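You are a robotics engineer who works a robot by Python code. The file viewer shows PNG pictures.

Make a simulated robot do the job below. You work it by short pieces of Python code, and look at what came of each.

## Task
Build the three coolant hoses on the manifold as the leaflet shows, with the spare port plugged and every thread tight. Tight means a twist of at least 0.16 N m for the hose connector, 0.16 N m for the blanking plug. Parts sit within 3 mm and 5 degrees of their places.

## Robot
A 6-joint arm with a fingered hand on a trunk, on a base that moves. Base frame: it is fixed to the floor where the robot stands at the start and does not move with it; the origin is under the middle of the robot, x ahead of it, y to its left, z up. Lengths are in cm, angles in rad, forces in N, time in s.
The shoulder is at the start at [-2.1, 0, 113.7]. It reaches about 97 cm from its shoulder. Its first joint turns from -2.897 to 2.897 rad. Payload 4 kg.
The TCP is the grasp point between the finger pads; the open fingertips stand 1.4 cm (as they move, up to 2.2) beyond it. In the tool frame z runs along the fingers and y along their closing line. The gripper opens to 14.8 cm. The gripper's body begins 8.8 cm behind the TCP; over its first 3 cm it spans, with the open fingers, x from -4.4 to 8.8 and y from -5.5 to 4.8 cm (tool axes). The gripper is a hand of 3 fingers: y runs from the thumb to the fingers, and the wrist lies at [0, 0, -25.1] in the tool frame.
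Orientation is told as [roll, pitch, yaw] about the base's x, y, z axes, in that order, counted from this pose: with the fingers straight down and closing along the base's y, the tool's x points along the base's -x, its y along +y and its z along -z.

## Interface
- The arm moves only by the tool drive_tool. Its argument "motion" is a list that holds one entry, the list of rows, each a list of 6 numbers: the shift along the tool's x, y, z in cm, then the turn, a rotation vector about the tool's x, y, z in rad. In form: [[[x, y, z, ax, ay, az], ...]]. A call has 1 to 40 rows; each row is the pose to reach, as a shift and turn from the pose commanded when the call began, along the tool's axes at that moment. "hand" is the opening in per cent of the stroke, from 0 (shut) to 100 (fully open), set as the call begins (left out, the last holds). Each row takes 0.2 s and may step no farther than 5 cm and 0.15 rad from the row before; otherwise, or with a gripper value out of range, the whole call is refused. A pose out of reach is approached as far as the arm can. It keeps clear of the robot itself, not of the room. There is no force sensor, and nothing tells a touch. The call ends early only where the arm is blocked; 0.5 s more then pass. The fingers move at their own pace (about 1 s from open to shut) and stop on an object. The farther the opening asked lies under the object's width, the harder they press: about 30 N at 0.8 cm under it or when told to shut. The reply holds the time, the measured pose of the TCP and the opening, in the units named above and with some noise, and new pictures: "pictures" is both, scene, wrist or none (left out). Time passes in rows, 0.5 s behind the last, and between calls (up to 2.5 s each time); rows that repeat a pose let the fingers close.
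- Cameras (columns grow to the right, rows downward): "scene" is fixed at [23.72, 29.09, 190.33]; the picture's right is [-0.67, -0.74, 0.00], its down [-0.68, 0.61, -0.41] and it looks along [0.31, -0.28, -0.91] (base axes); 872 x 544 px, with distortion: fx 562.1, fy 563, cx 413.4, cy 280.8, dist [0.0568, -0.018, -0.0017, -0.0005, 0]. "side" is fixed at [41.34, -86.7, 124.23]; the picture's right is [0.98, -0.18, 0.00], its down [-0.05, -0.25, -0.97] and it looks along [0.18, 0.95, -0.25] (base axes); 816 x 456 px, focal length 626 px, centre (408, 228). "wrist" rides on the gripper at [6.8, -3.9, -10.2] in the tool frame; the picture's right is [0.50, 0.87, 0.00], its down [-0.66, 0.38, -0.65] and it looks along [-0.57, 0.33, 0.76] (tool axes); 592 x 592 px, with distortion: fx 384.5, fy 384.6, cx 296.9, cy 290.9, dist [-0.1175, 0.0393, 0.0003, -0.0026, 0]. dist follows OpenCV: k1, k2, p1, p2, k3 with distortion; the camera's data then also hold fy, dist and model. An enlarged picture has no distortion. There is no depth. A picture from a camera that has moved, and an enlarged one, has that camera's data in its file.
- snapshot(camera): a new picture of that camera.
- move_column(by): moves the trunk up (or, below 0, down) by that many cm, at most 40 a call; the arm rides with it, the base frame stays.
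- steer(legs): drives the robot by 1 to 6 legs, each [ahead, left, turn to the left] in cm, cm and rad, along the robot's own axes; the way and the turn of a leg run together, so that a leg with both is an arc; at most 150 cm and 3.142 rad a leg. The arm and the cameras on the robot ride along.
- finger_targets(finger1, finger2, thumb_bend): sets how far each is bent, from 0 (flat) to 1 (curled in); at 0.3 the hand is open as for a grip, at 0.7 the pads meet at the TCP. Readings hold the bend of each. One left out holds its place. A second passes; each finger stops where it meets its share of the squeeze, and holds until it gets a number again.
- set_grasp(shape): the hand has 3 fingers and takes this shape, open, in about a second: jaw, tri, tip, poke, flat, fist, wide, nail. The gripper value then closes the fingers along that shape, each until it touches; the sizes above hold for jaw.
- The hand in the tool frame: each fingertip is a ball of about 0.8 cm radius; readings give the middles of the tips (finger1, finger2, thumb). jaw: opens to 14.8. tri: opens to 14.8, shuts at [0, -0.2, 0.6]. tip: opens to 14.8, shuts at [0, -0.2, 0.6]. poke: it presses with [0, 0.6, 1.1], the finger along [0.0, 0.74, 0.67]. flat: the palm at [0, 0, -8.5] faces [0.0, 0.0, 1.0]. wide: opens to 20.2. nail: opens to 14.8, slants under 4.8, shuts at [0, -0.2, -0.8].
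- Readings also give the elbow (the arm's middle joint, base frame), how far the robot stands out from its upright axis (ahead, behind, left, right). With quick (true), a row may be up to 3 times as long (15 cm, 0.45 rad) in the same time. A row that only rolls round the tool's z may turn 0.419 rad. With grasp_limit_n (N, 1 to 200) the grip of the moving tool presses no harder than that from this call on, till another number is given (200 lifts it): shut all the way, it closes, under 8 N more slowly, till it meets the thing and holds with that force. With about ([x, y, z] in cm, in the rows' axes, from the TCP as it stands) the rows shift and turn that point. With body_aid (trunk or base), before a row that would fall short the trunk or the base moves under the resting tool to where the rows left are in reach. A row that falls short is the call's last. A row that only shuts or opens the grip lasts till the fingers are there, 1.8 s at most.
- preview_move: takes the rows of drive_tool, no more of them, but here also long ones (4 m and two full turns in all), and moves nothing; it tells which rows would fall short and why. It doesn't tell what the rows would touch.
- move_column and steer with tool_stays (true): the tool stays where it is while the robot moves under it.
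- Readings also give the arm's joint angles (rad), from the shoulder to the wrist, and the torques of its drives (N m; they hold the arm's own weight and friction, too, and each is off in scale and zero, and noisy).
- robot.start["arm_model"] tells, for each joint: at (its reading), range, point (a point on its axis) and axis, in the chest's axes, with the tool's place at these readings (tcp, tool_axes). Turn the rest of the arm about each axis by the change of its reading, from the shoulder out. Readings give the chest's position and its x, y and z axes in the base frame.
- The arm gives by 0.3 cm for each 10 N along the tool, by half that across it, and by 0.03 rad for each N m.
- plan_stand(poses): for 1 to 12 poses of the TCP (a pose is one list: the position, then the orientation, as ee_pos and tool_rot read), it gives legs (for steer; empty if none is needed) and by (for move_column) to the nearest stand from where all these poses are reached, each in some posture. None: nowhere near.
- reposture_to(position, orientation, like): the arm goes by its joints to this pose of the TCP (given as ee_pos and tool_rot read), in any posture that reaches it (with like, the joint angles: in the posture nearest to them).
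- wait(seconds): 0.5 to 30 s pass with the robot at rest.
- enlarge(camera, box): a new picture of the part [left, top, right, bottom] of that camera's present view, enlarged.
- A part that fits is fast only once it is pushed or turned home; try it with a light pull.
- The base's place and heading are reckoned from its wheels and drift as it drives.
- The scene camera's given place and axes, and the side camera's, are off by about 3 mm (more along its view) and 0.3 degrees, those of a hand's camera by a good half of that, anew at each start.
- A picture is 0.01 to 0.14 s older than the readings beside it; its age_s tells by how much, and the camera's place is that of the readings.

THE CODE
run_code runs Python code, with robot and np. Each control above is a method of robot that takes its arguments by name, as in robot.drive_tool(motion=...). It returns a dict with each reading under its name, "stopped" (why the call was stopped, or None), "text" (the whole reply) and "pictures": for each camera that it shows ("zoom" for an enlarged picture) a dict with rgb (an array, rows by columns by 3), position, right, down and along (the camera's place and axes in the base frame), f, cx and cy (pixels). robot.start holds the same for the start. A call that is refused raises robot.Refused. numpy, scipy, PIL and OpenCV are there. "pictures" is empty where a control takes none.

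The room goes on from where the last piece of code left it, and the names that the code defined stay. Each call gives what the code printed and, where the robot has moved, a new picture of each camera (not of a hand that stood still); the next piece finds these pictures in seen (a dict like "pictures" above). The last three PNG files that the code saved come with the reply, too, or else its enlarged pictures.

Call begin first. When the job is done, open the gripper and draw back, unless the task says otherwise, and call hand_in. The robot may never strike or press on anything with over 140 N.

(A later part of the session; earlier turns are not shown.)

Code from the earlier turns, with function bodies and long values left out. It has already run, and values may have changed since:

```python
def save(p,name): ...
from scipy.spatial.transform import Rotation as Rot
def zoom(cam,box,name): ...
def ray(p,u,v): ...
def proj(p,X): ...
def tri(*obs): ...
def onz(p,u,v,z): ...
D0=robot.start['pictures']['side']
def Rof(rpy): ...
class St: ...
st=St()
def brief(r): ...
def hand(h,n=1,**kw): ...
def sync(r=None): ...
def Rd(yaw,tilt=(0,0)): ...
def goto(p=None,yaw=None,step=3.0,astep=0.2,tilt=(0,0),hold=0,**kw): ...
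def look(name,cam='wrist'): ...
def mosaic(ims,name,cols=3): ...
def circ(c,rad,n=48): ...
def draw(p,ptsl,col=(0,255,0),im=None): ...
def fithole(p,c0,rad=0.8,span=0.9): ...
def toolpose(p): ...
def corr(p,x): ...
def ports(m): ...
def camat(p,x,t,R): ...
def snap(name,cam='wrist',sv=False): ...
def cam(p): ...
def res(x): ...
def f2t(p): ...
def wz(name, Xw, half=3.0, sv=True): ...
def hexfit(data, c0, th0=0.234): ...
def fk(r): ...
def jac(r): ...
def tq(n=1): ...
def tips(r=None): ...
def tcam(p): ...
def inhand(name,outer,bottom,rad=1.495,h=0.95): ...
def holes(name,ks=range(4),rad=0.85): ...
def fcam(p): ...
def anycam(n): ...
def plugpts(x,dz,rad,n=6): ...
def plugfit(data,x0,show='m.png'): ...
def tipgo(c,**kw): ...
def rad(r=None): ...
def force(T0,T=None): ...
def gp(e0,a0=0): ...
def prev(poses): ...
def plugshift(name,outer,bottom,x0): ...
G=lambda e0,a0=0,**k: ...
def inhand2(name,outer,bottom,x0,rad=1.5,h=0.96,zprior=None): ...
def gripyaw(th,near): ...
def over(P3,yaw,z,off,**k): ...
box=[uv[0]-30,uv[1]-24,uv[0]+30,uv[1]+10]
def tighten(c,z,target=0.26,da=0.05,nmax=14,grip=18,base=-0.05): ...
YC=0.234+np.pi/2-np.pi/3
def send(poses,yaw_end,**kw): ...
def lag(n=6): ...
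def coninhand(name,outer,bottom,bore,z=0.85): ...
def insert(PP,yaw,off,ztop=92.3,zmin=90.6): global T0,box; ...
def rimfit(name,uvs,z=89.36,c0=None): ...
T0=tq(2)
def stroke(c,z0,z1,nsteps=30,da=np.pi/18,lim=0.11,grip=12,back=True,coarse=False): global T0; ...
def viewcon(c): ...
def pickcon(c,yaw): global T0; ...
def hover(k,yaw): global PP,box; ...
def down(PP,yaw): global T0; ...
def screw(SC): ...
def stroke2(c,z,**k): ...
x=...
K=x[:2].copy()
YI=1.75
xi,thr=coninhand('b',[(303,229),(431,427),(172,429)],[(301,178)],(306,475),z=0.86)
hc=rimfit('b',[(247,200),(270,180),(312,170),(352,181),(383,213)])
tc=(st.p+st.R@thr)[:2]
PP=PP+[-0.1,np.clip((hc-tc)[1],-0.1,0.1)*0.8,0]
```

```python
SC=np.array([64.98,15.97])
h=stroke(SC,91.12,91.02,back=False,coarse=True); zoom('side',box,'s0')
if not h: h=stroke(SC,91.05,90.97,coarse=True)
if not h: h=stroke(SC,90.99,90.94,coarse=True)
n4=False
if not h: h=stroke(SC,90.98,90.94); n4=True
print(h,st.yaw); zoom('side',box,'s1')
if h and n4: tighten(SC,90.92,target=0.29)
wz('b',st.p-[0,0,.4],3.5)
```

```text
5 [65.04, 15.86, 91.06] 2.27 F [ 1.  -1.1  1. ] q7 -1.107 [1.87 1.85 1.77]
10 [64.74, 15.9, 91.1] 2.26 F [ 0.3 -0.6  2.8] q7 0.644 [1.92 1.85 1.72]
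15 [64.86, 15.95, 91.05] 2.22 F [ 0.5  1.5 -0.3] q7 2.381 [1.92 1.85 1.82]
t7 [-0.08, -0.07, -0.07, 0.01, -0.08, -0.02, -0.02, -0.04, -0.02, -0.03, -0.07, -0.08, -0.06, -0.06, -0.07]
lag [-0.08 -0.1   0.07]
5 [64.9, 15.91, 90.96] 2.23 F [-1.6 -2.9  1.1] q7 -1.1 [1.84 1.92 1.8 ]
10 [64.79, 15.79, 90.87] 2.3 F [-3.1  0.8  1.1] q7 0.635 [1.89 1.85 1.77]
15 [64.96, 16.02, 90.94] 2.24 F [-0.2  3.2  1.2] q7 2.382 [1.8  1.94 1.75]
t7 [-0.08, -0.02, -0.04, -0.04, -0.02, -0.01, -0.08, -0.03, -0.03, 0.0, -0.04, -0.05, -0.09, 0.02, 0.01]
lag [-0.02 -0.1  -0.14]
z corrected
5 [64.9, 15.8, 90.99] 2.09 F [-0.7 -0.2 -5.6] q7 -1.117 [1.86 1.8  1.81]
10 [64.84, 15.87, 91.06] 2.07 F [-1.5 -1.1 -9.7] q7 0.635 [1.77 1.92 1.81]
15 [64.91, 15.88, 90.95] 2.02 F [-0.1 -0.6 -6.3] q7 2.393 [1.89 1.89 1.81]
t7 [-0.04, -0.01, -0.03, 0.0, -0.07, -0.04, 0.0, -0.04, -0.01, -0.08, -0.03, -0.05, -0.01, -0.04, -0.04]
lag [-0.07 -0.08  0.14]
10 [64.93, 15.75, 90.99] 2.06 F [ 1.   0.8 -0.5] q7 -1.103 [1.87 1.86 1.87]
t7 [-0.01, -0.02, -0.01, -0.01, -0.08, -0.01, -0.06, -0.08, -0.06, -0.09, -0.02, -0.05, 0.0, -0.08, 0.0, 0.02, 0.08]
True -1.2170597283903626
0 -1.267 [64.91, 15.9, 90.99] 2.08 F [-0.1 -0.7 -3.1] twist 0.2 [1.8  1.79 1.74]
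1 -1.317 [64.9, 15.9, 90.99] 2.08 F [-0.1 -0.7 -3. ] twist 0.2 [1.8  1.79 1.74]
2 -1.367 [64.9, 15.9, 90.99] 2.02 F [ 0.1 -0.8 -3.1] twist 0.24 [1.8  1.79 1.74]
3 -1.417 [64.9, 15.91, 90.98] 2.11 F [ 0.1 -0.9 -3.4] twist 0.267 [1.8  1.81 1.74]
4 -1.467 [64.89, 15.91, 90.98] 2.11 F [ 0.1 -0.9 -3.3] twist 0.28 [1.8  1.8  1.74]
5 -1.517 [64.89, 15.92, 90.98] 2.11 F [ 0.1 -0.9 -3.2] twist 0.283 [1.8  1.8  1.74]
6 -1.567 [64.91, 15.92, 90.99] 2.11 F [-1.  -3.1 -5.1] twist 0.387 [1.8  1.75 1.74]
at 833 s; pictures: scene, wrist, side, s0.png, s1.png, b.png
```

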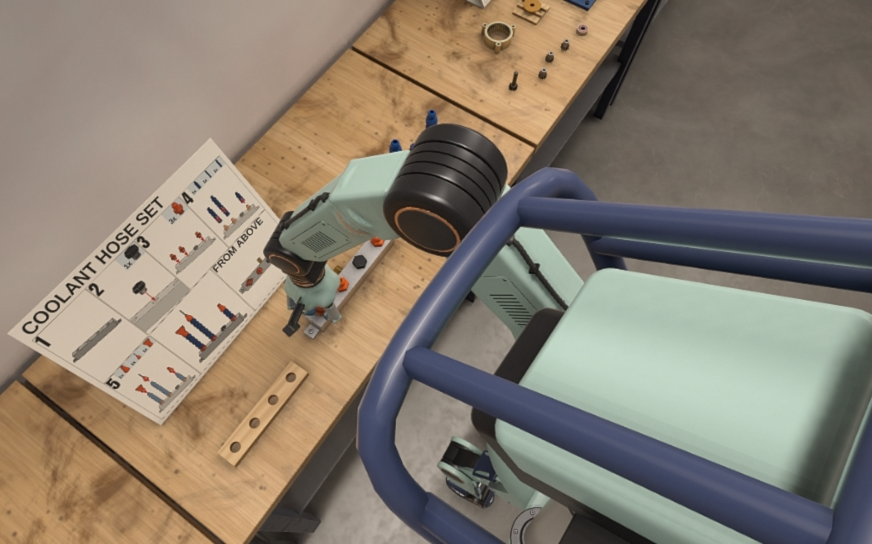

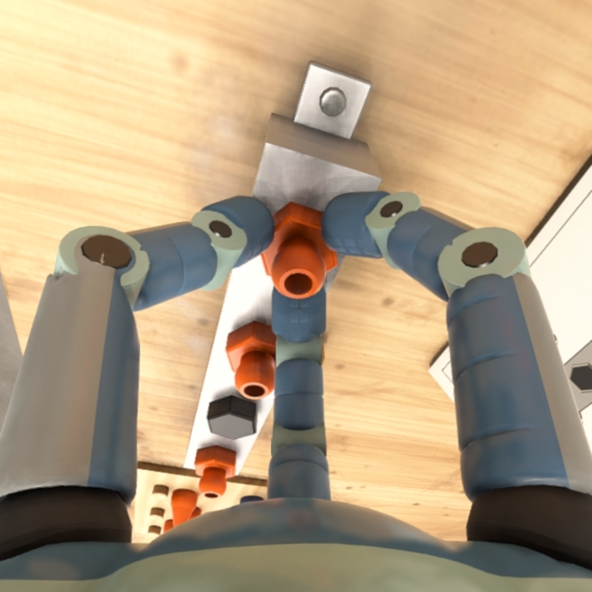

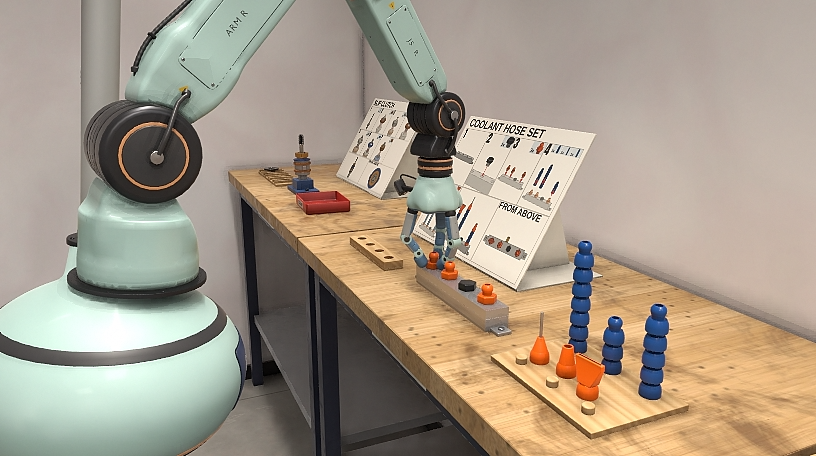

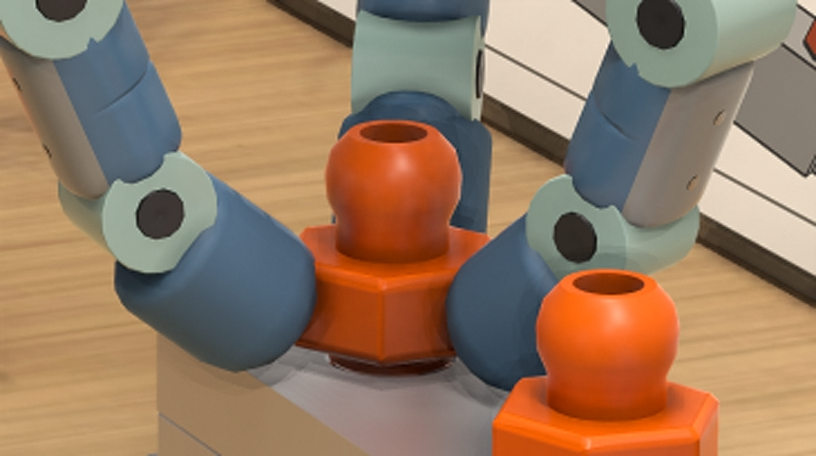

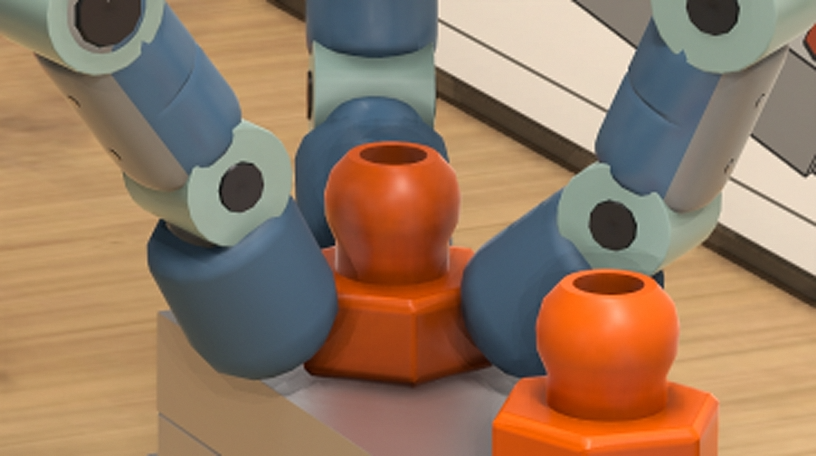

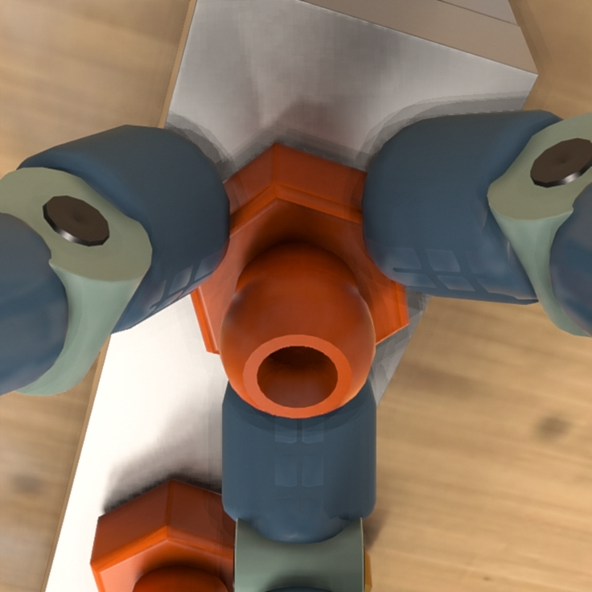

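```python
hand(21,n=2); print(force(T0).round(1)); goto([*SC,93.5],step=0.5); print('lag',lag(1)); goto([*SC,99]); 
hand(100,grasp_limit_n=200); goto([66.5,9,100],yaw=-0.29,hold=2); snap('w',sv=True); zoom('side',[405,245,525,345],'s1')
HO={'long':f2t([77.81,-14.75,102.08]),'short':f2t([79.3,-21.01,94.18]),'mid':f2t([80.87,-27.36,98.13])}; print(HO)
goto([66.5,9,109]); r=goto([76,-20,109],yaw=-0.29,hold=2); print(brief(r),lag(3))
zoom('side',[555,232,690,410],'s0')
```

```text
[ 0.4  0.1 -1. ]
lag [-0.05 -0.17  0.27]
{'long': array([ 77.78613402, -14.42025881, 101.83630561]), 'short': array([ 79.25637211, -20.68492959,  93.93630561]), 'mid': array([ 80.80632579, -27.03985237,  97.88630561])}
t=845.1 pos=[76.11, -20.02, 109.36] rot=[0.003, 0.003, -0.286] open=14.69 q=[0.581, 0.436, 0.0, 1.415, 0.073, 1.192, -1.637] tq=[-0.25, -19.52, 0.0, -6.69, -0.04, -0.23, -0.03] stop=None [ 0.04 -0.07  0.22]
at 845 s; pictures: scene, wrist, side, w.png, s1.png, s0.png
```

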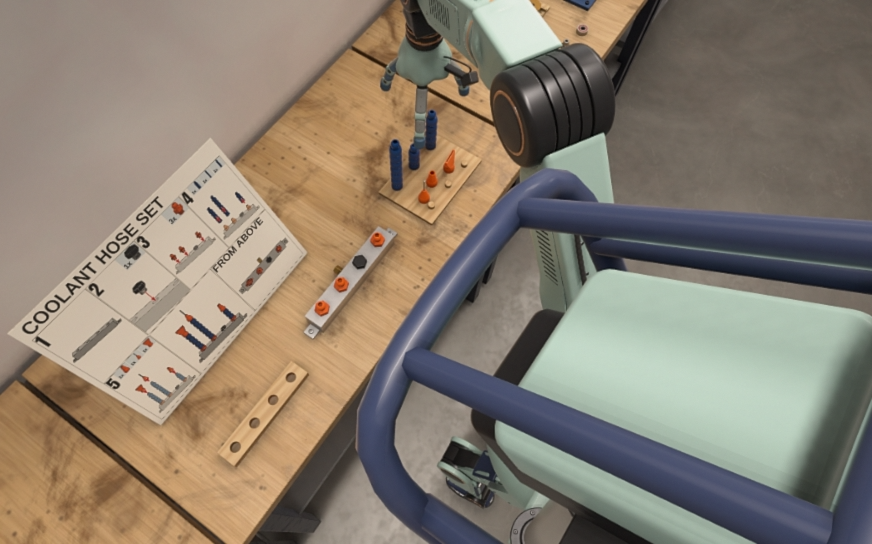

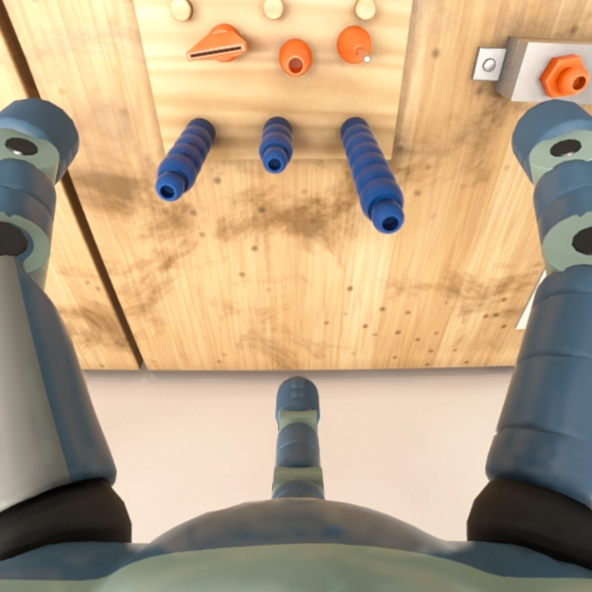

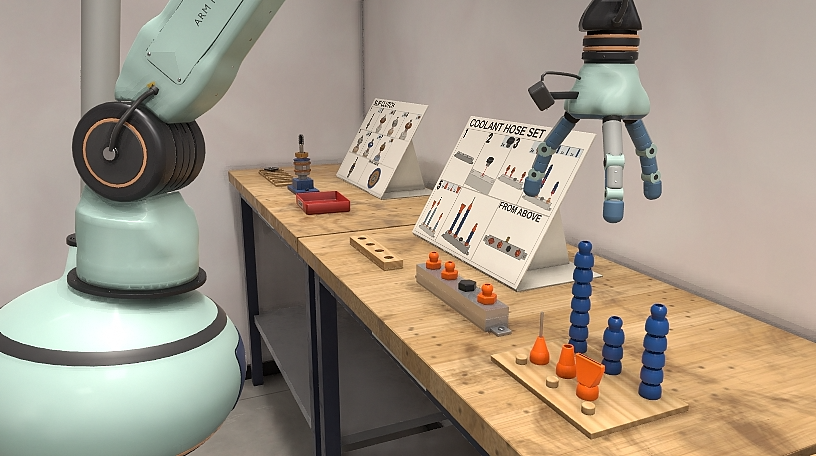

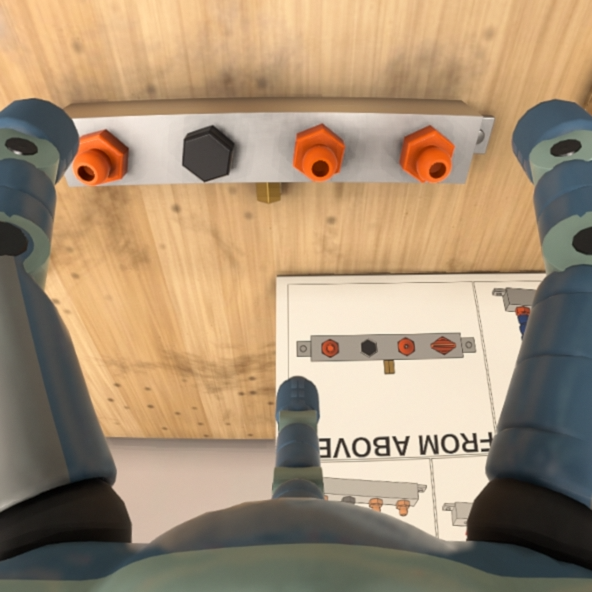

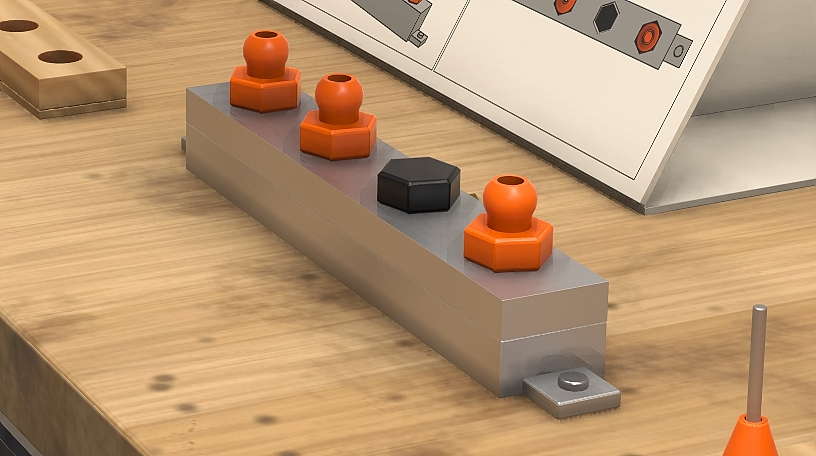

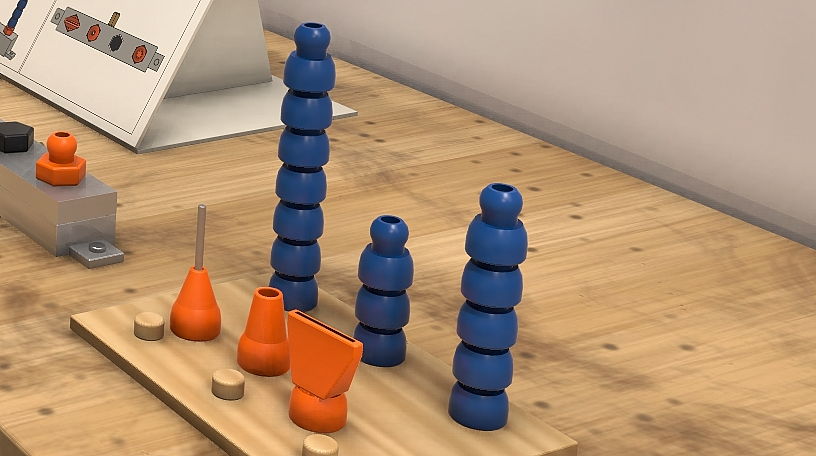

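```python
st.p=st.p+[0,0,0.18]
hand(40)
goto([79.3,-20.7,105.5],yaw=-0.29,hold=2); wz('h0',[79.3,-20.7,96],10)
goto(yaw=-0.29-2.6,astep=0.3,hold=2); wz('h1',[79.3,-20.7,96],10); print(lag(3),st.r['joint angles'])
goto(yaw=-0.29,astep=0.3,hold=1)
```

```text
[ 0.05 -0.07  0.14] [0.571, 0.553, 0.0, 1.326, 0.073, 1.161, 0.97]
at 853 s; pictures: scene, wrist, side, h0.png, h1.png
```

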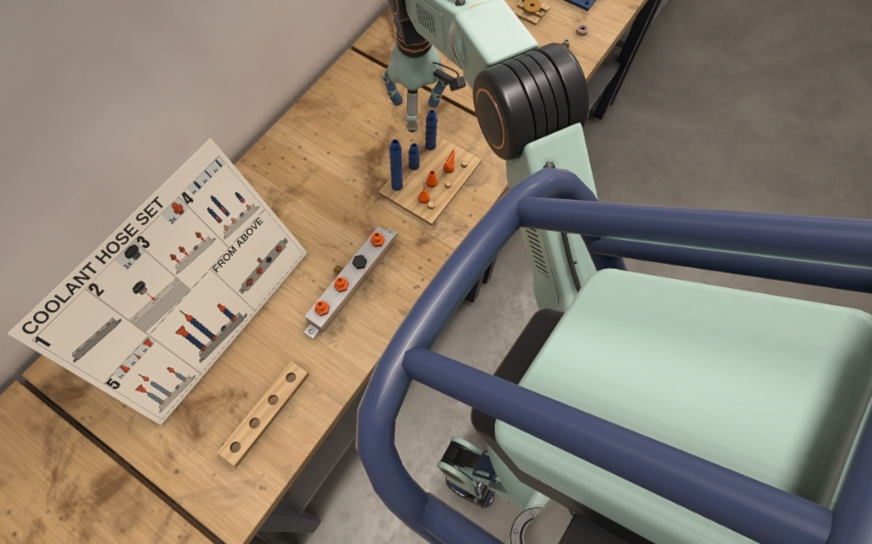

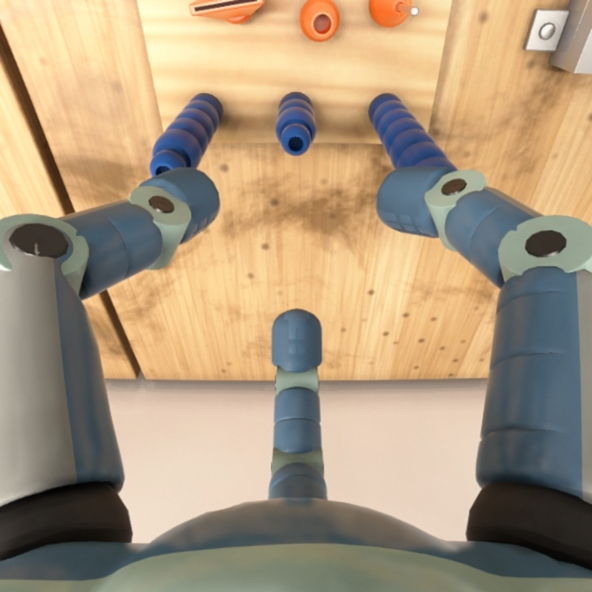

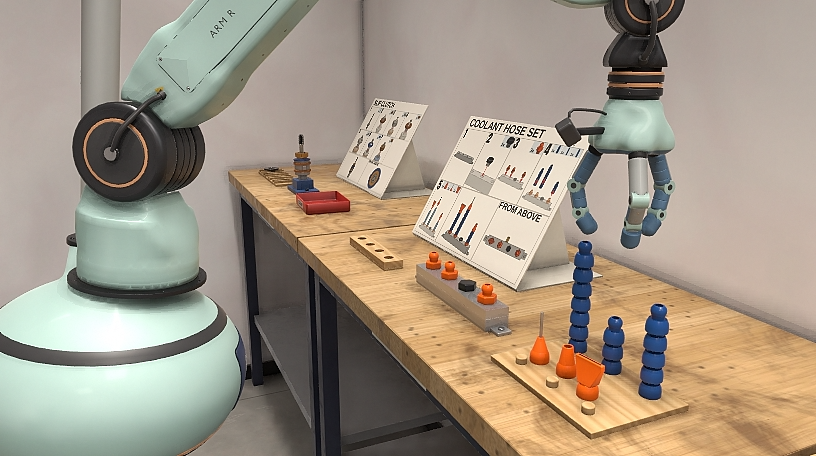

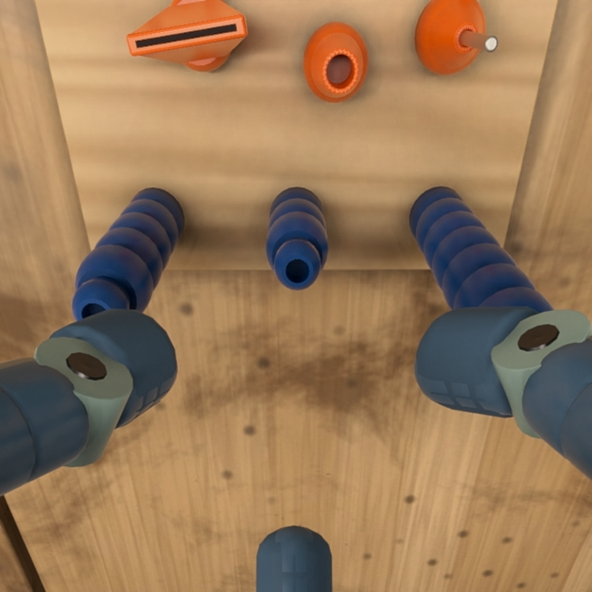

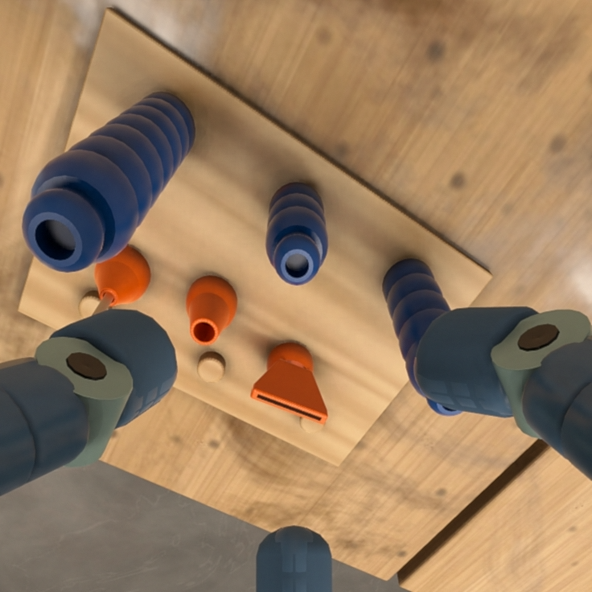

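```python
print(tri((cam('h0'),297,271),(cam('h1'),297,265)),tri((cam('h0'),340,70),(cam('h1'),204.5,331)))
HS=tri((cam('h0'),297,271),(cam('h1'),297,265))[0]
hand(22); goto([HS[0],HS[1],97],step=1.5); T0=tq(2)
zt=HS[2]
goto([HS[0],HS[1],zt-0.6],step=0.7,hold=1); print(force(T0).round(1),lag(2))
uv=proj(fcam(D0),HS); hb=[uv[0]-60,uv[1]-25,uv[0]+60,uv[1]+65]; zoom('side',hb,'s0')
hand(0,grasp_limit_n=4); hand(0,n=4); print(st.r['opening'],rad(),force(T0).round(1))
zoom('side',hb,'s1'); wz('b',st.p-[0,0,2],4)
```

```text
(array([ 79.43, -20.63,  93.92]), [0.1, 0.1]) (array([ 73.5 , -20.5 ,  90.55]), [0.13, 0.13])
[ 0.3  0.2 -0.7] [-0.04 -0.11  0.14]
1.26 (array([1.55, 1.64, 1.42]), np.float64(1.537), array([0.6 , 0.55, 0.59])) [ 0.2  0.1 -0.2]
at 860 s; pictures: scene, wrist, side, s0.png, s1.png, b.png
```

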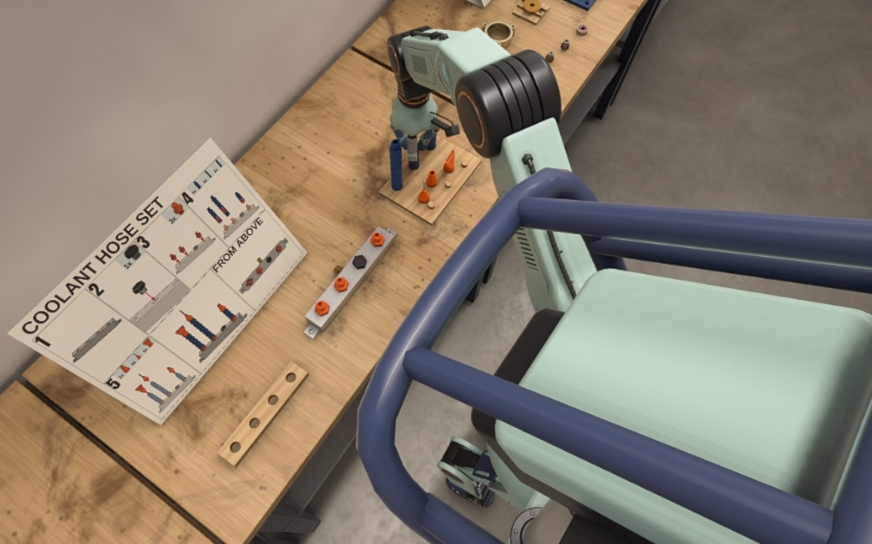

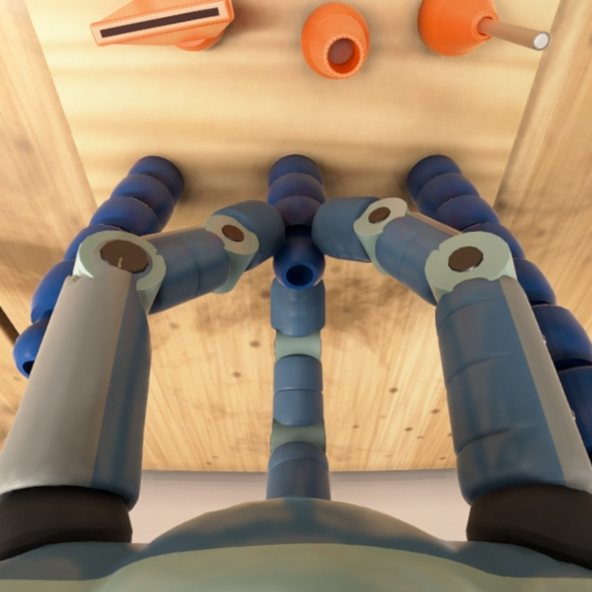

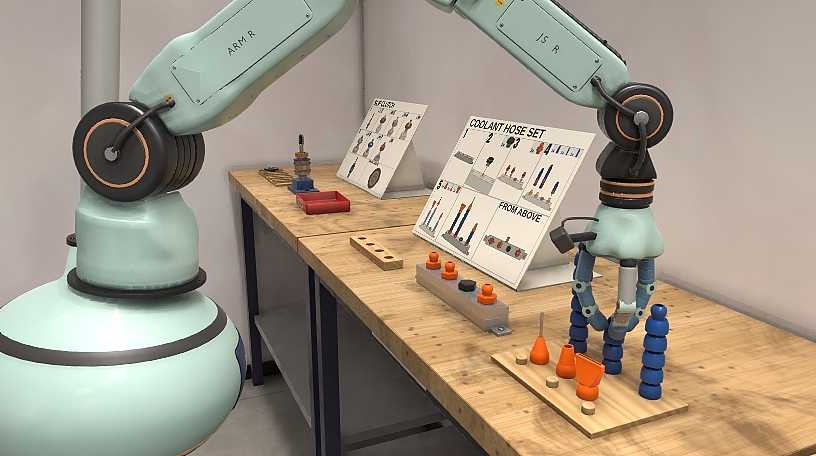

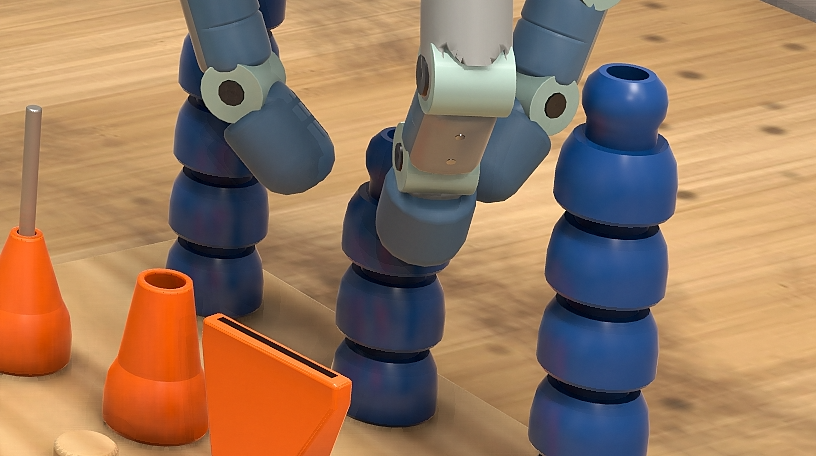

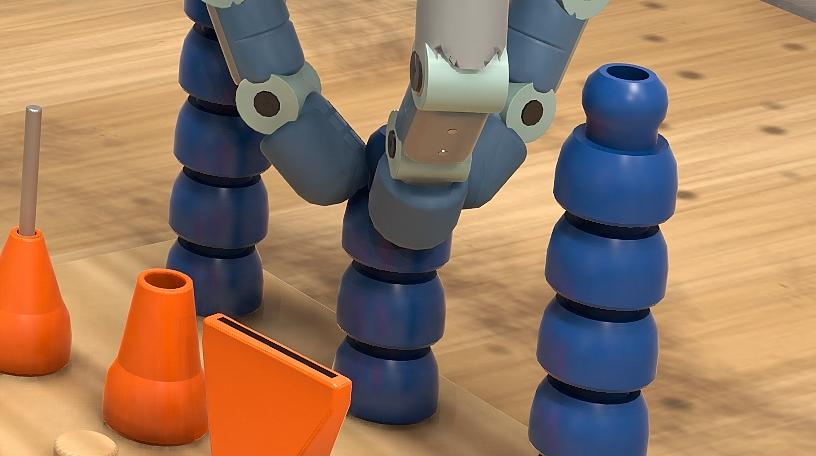

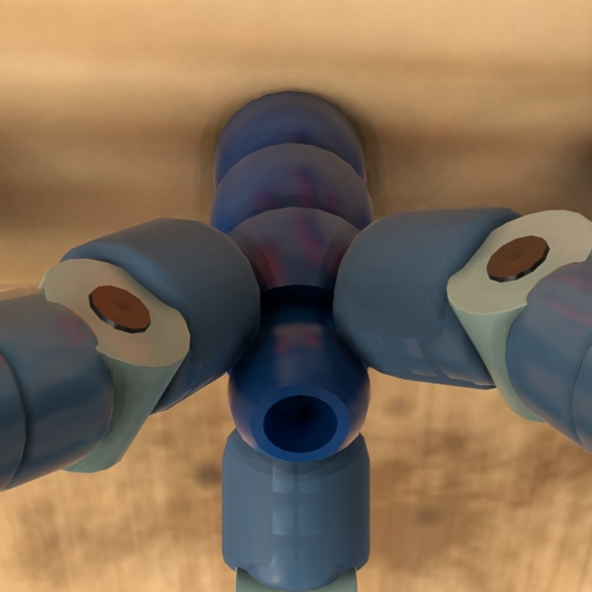

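```python
hand(0,grasp_limit_n=12,n=3); print(st.r['opening'],rad(),force(T0).round(1))
goto(st.p+[0,0,0.5],step=0.15); wz('a',st.p-[0,0,2],4); print(st.r['opening'],rad(),force(T0).round(1))
st.r=robot.wait(seconds=8); wz('b',st.p-[0,0,2],4); print(st.r['opening'],rad(),force(T0).round(1)); zoom('side',hb,'s1')
```

```text
1.34 (array([1.32, 1.64, 1.25]), np.float64(1.401), array([0.47, 0.55, 0.55])) [ 0.   0.  -0.7]
1.33 (array([1.32, 1.64, 1.25]), np.float64(1.401), array([0.47, 0.55, 0.55])) [ 0.   0.2 -0.6]
1.34 (array([1.32, 1.64, 1.25]), np.float64(1.401), array([0.47, 0.55, 0.55])) [ 0.3 -0.  -0.5]
at 870 s; pictures: scene, wrist, side, a.png, b.png, s1.png
```

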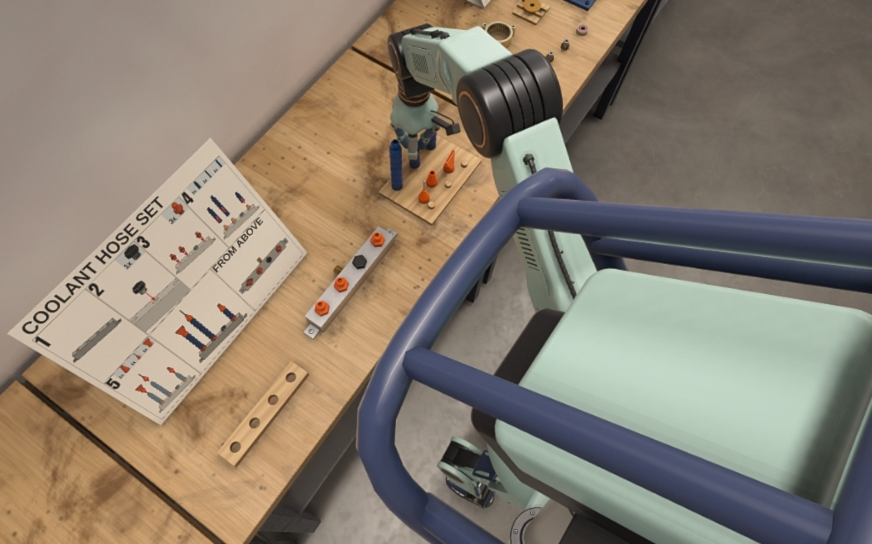

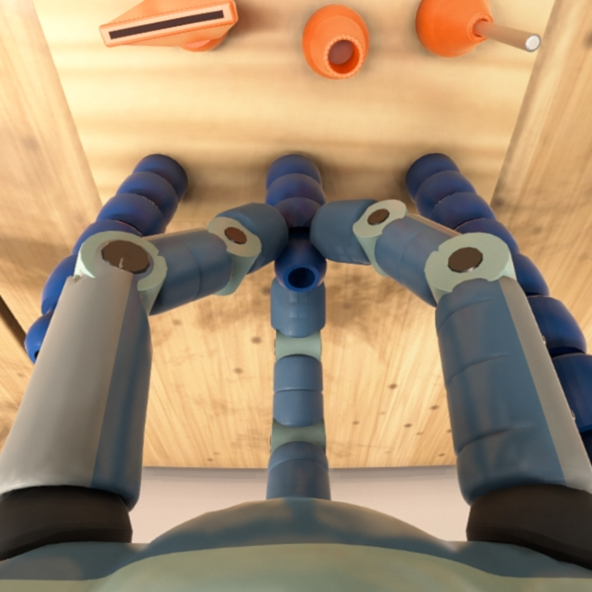

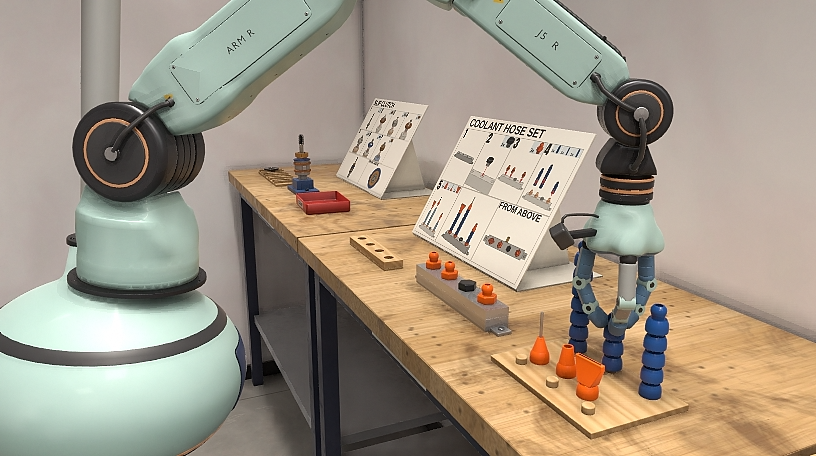

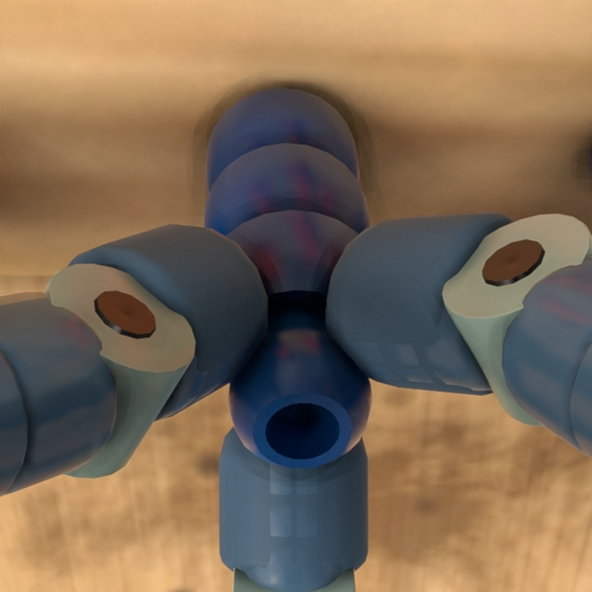

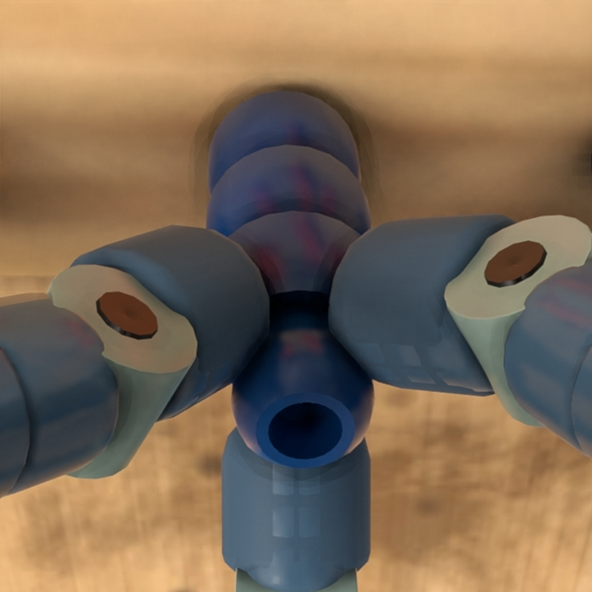

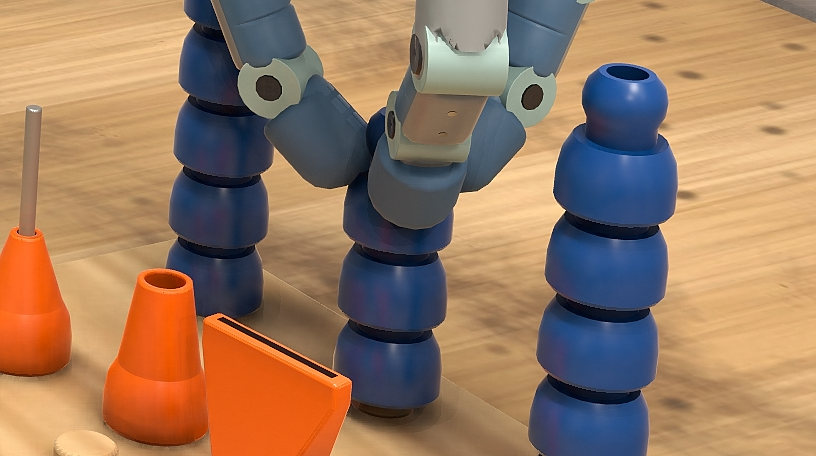

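```python
CT={3:np.array([69.13,-1.52,92.05]),1:np.array([66.34,10.12,92.05]),0:np.array([64.98,15.96,92.05])}
goto(st.p+[0,0,1.5],step=0.3); goto([st.p[0],st.p[1],110],step=1.5); print(rad())
goto([CT[3][0],CT[3][1],110],step=2); goto([CT[3][0],CT[3][1],102],step=1.5); goto([CT[3][0],CT[3][1],100.2],step=0.6,hold=2); print(brief(st.r),rad(),lag(2))
def sbox(X,up=9,dn=3):
    c=fcam(D0); a=proj(c,np.array(X)+[0,0,up]); b=proj(c,np.array(X)-[0,0,dn]); m=(a[0]+b[0])/2; h=b[1]-a[1]
    return [m-h*0.85,a[1],m+h*0.85,b[1]]
zoom('side',sbox(CT[3]),'s1'); wz('b',CT[3]+[0,0,4],4.5)
```

```text
(array([1.32, 1.59, 1.25]), np.float64(1.387), array([0.47, 0.57, 0.55]))
t=879.7 pos=[69.24, -1.59, 100.27] rot=[-0.003, -0.001, -0.288] open=1.26 q=[0.218, 0.3, 0.0, 1.913, 0.031, 0.813, -1.269] tq=[-0.78, -16.55, -0.09, -5.97, 0.05, -0.15, -0.06] stop=None (array([1.32, 1.6 , 1.34]), np.float64(1.42), array([0.47, 0.6 , 0.63])) [ 0.11 -0.1   0.08]
at 880 s; pictures: scene, wrist, side, s1.png, b.png
```

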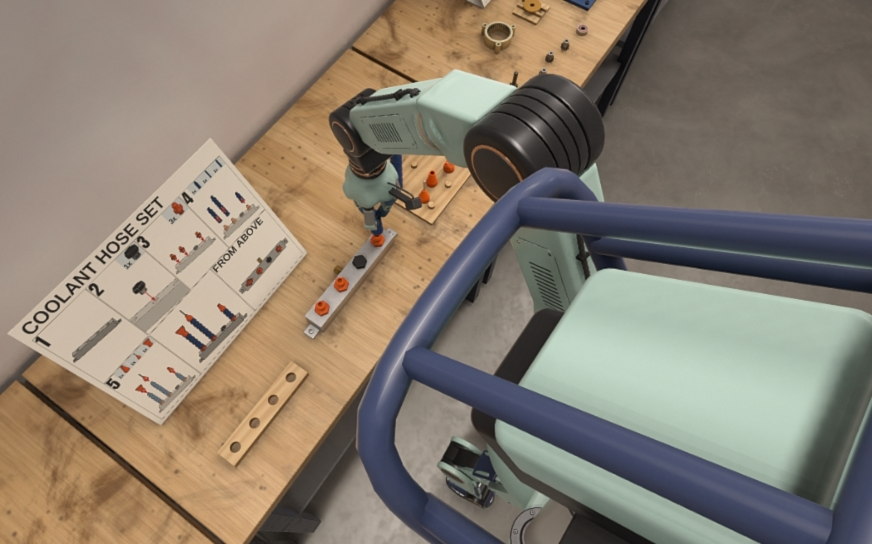

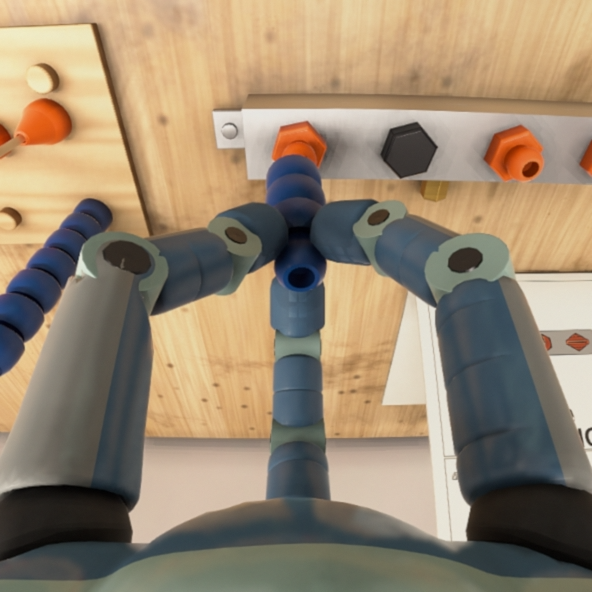

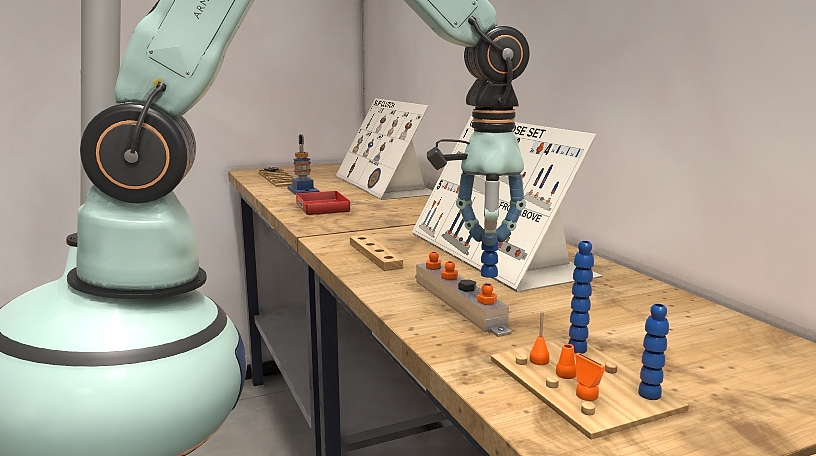

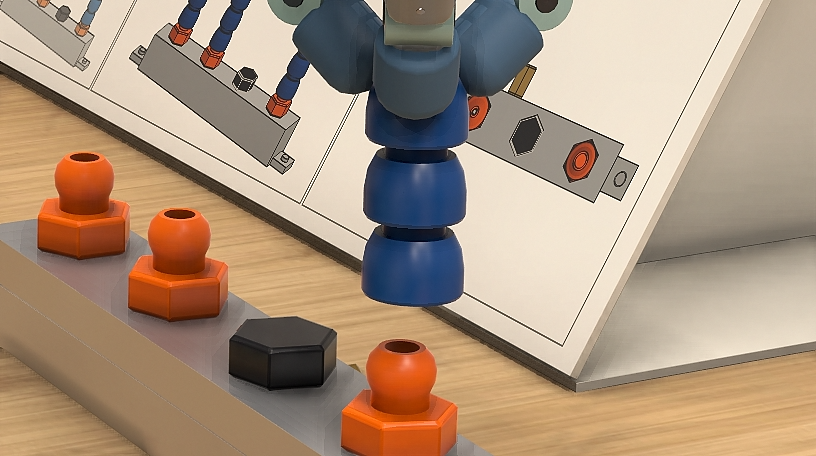

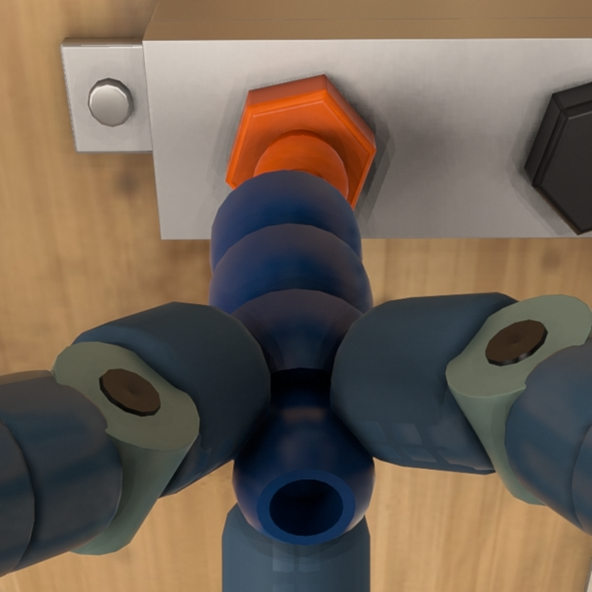

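```python
def lat(c,uv,X0):
    o,d=ray(c,*uv); n=np.array(X0)-o; n[2]=0; n/=np.linalg.norm(n); u=np.array([-n[1],n[0],0])
    Q=o+d*((np.array(X0)-o)@n)/(d@n); return u[:2],(Q-X0)@u,Q[2]
def axisfit(X0,sn,s_ref,s_pts,wn,w_ref,w_pts,zb):
    # offset (at height zb) and slope of the held part against the plumb line through the reference ball
    U=[];B=[];S=[]
    for c,ref,pts in((fcam(sn),s_ref,s_pts),(cam(wn),w_ref,w_pts)):
        u,l0,z0=lat(c,ref,X0); L=np.array([lat(c,p,X0)[1:] for p in pts]); print(' ref',round(l0,2),round(z0,2),'pts',L.round(2).tolist())
        k=np.polyfit(L[:,1]-zb,L[:,0]-l0,1) if len(pts)>1 else [0,L[0,0]-l0]; U.append(u);B.append(k[1]);S.append(k[0])
    b=np.linalg.solve(U,B); s=np.linalg.solve(U,S); print('offset',b.round(3),'slope',s.round(4)); return b,s
st.tilt=np.zeros(2)
def correct(b,s,zb,X0,gain=1.0,dz=0):
    # turn about the part's lower end to remove the slope, then shift it over the ball
    Bp=np.array([X0[0]+b[0],X0[1]+b[1],zb]); rv=np.array([s[1],-s[0],0])*gain; Rr=Rot.from_rotvec(rv).as_matrix()
    st.tilt=st.tilt+rv[:2]; p=Bp+Rr@(st.p-Bp)-np.r_[b,0]+[0,0,dz]
    return goto(p,tilt=st.tilt,step=0.4,hold=2)
b,s=axisfit(CT[3],'s1',(401.5,375),[(413,285),(415,205),(416.5,130)],'b',(301,175),[(286,240),(290.5,300),(306,507)],93.4)
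correct(b,s,93.4,CT[3],dz=-0.6); print(st.tilt,brief(st.r))
zoom('side',sbox(CT[3]),'s1'); wz('b',CT[3]+[0,0,4],4.5)
```

```text
ref 0.05 91.27 pts [[-0.16, 93.68], [-0.14, 95.79], [-0.11, 97.74]]
 ref 0.15 90.98 pts [[-0.14, 93.79], [-0.07, 95.9], [0.1, 100.96]]
offset [ 0.136 -0.272] slope [-0.0006  0.0344]
[0.03440622 0.00060475] t=881.0 pos=[69.05, -1.62, 99.68] rot=[0.032, 0.012, -0.29] open=1.45 q=[0.239, 0.305, 0.0, 1.923, 0.087, 0.799, -1.328] tq=[-0.58, -16.39, -0.05, -5.93, 0.08, -0.18, -0.08] stop=None
at 881 s; pictures: scene, wrist, side, s1.png, b.png
```

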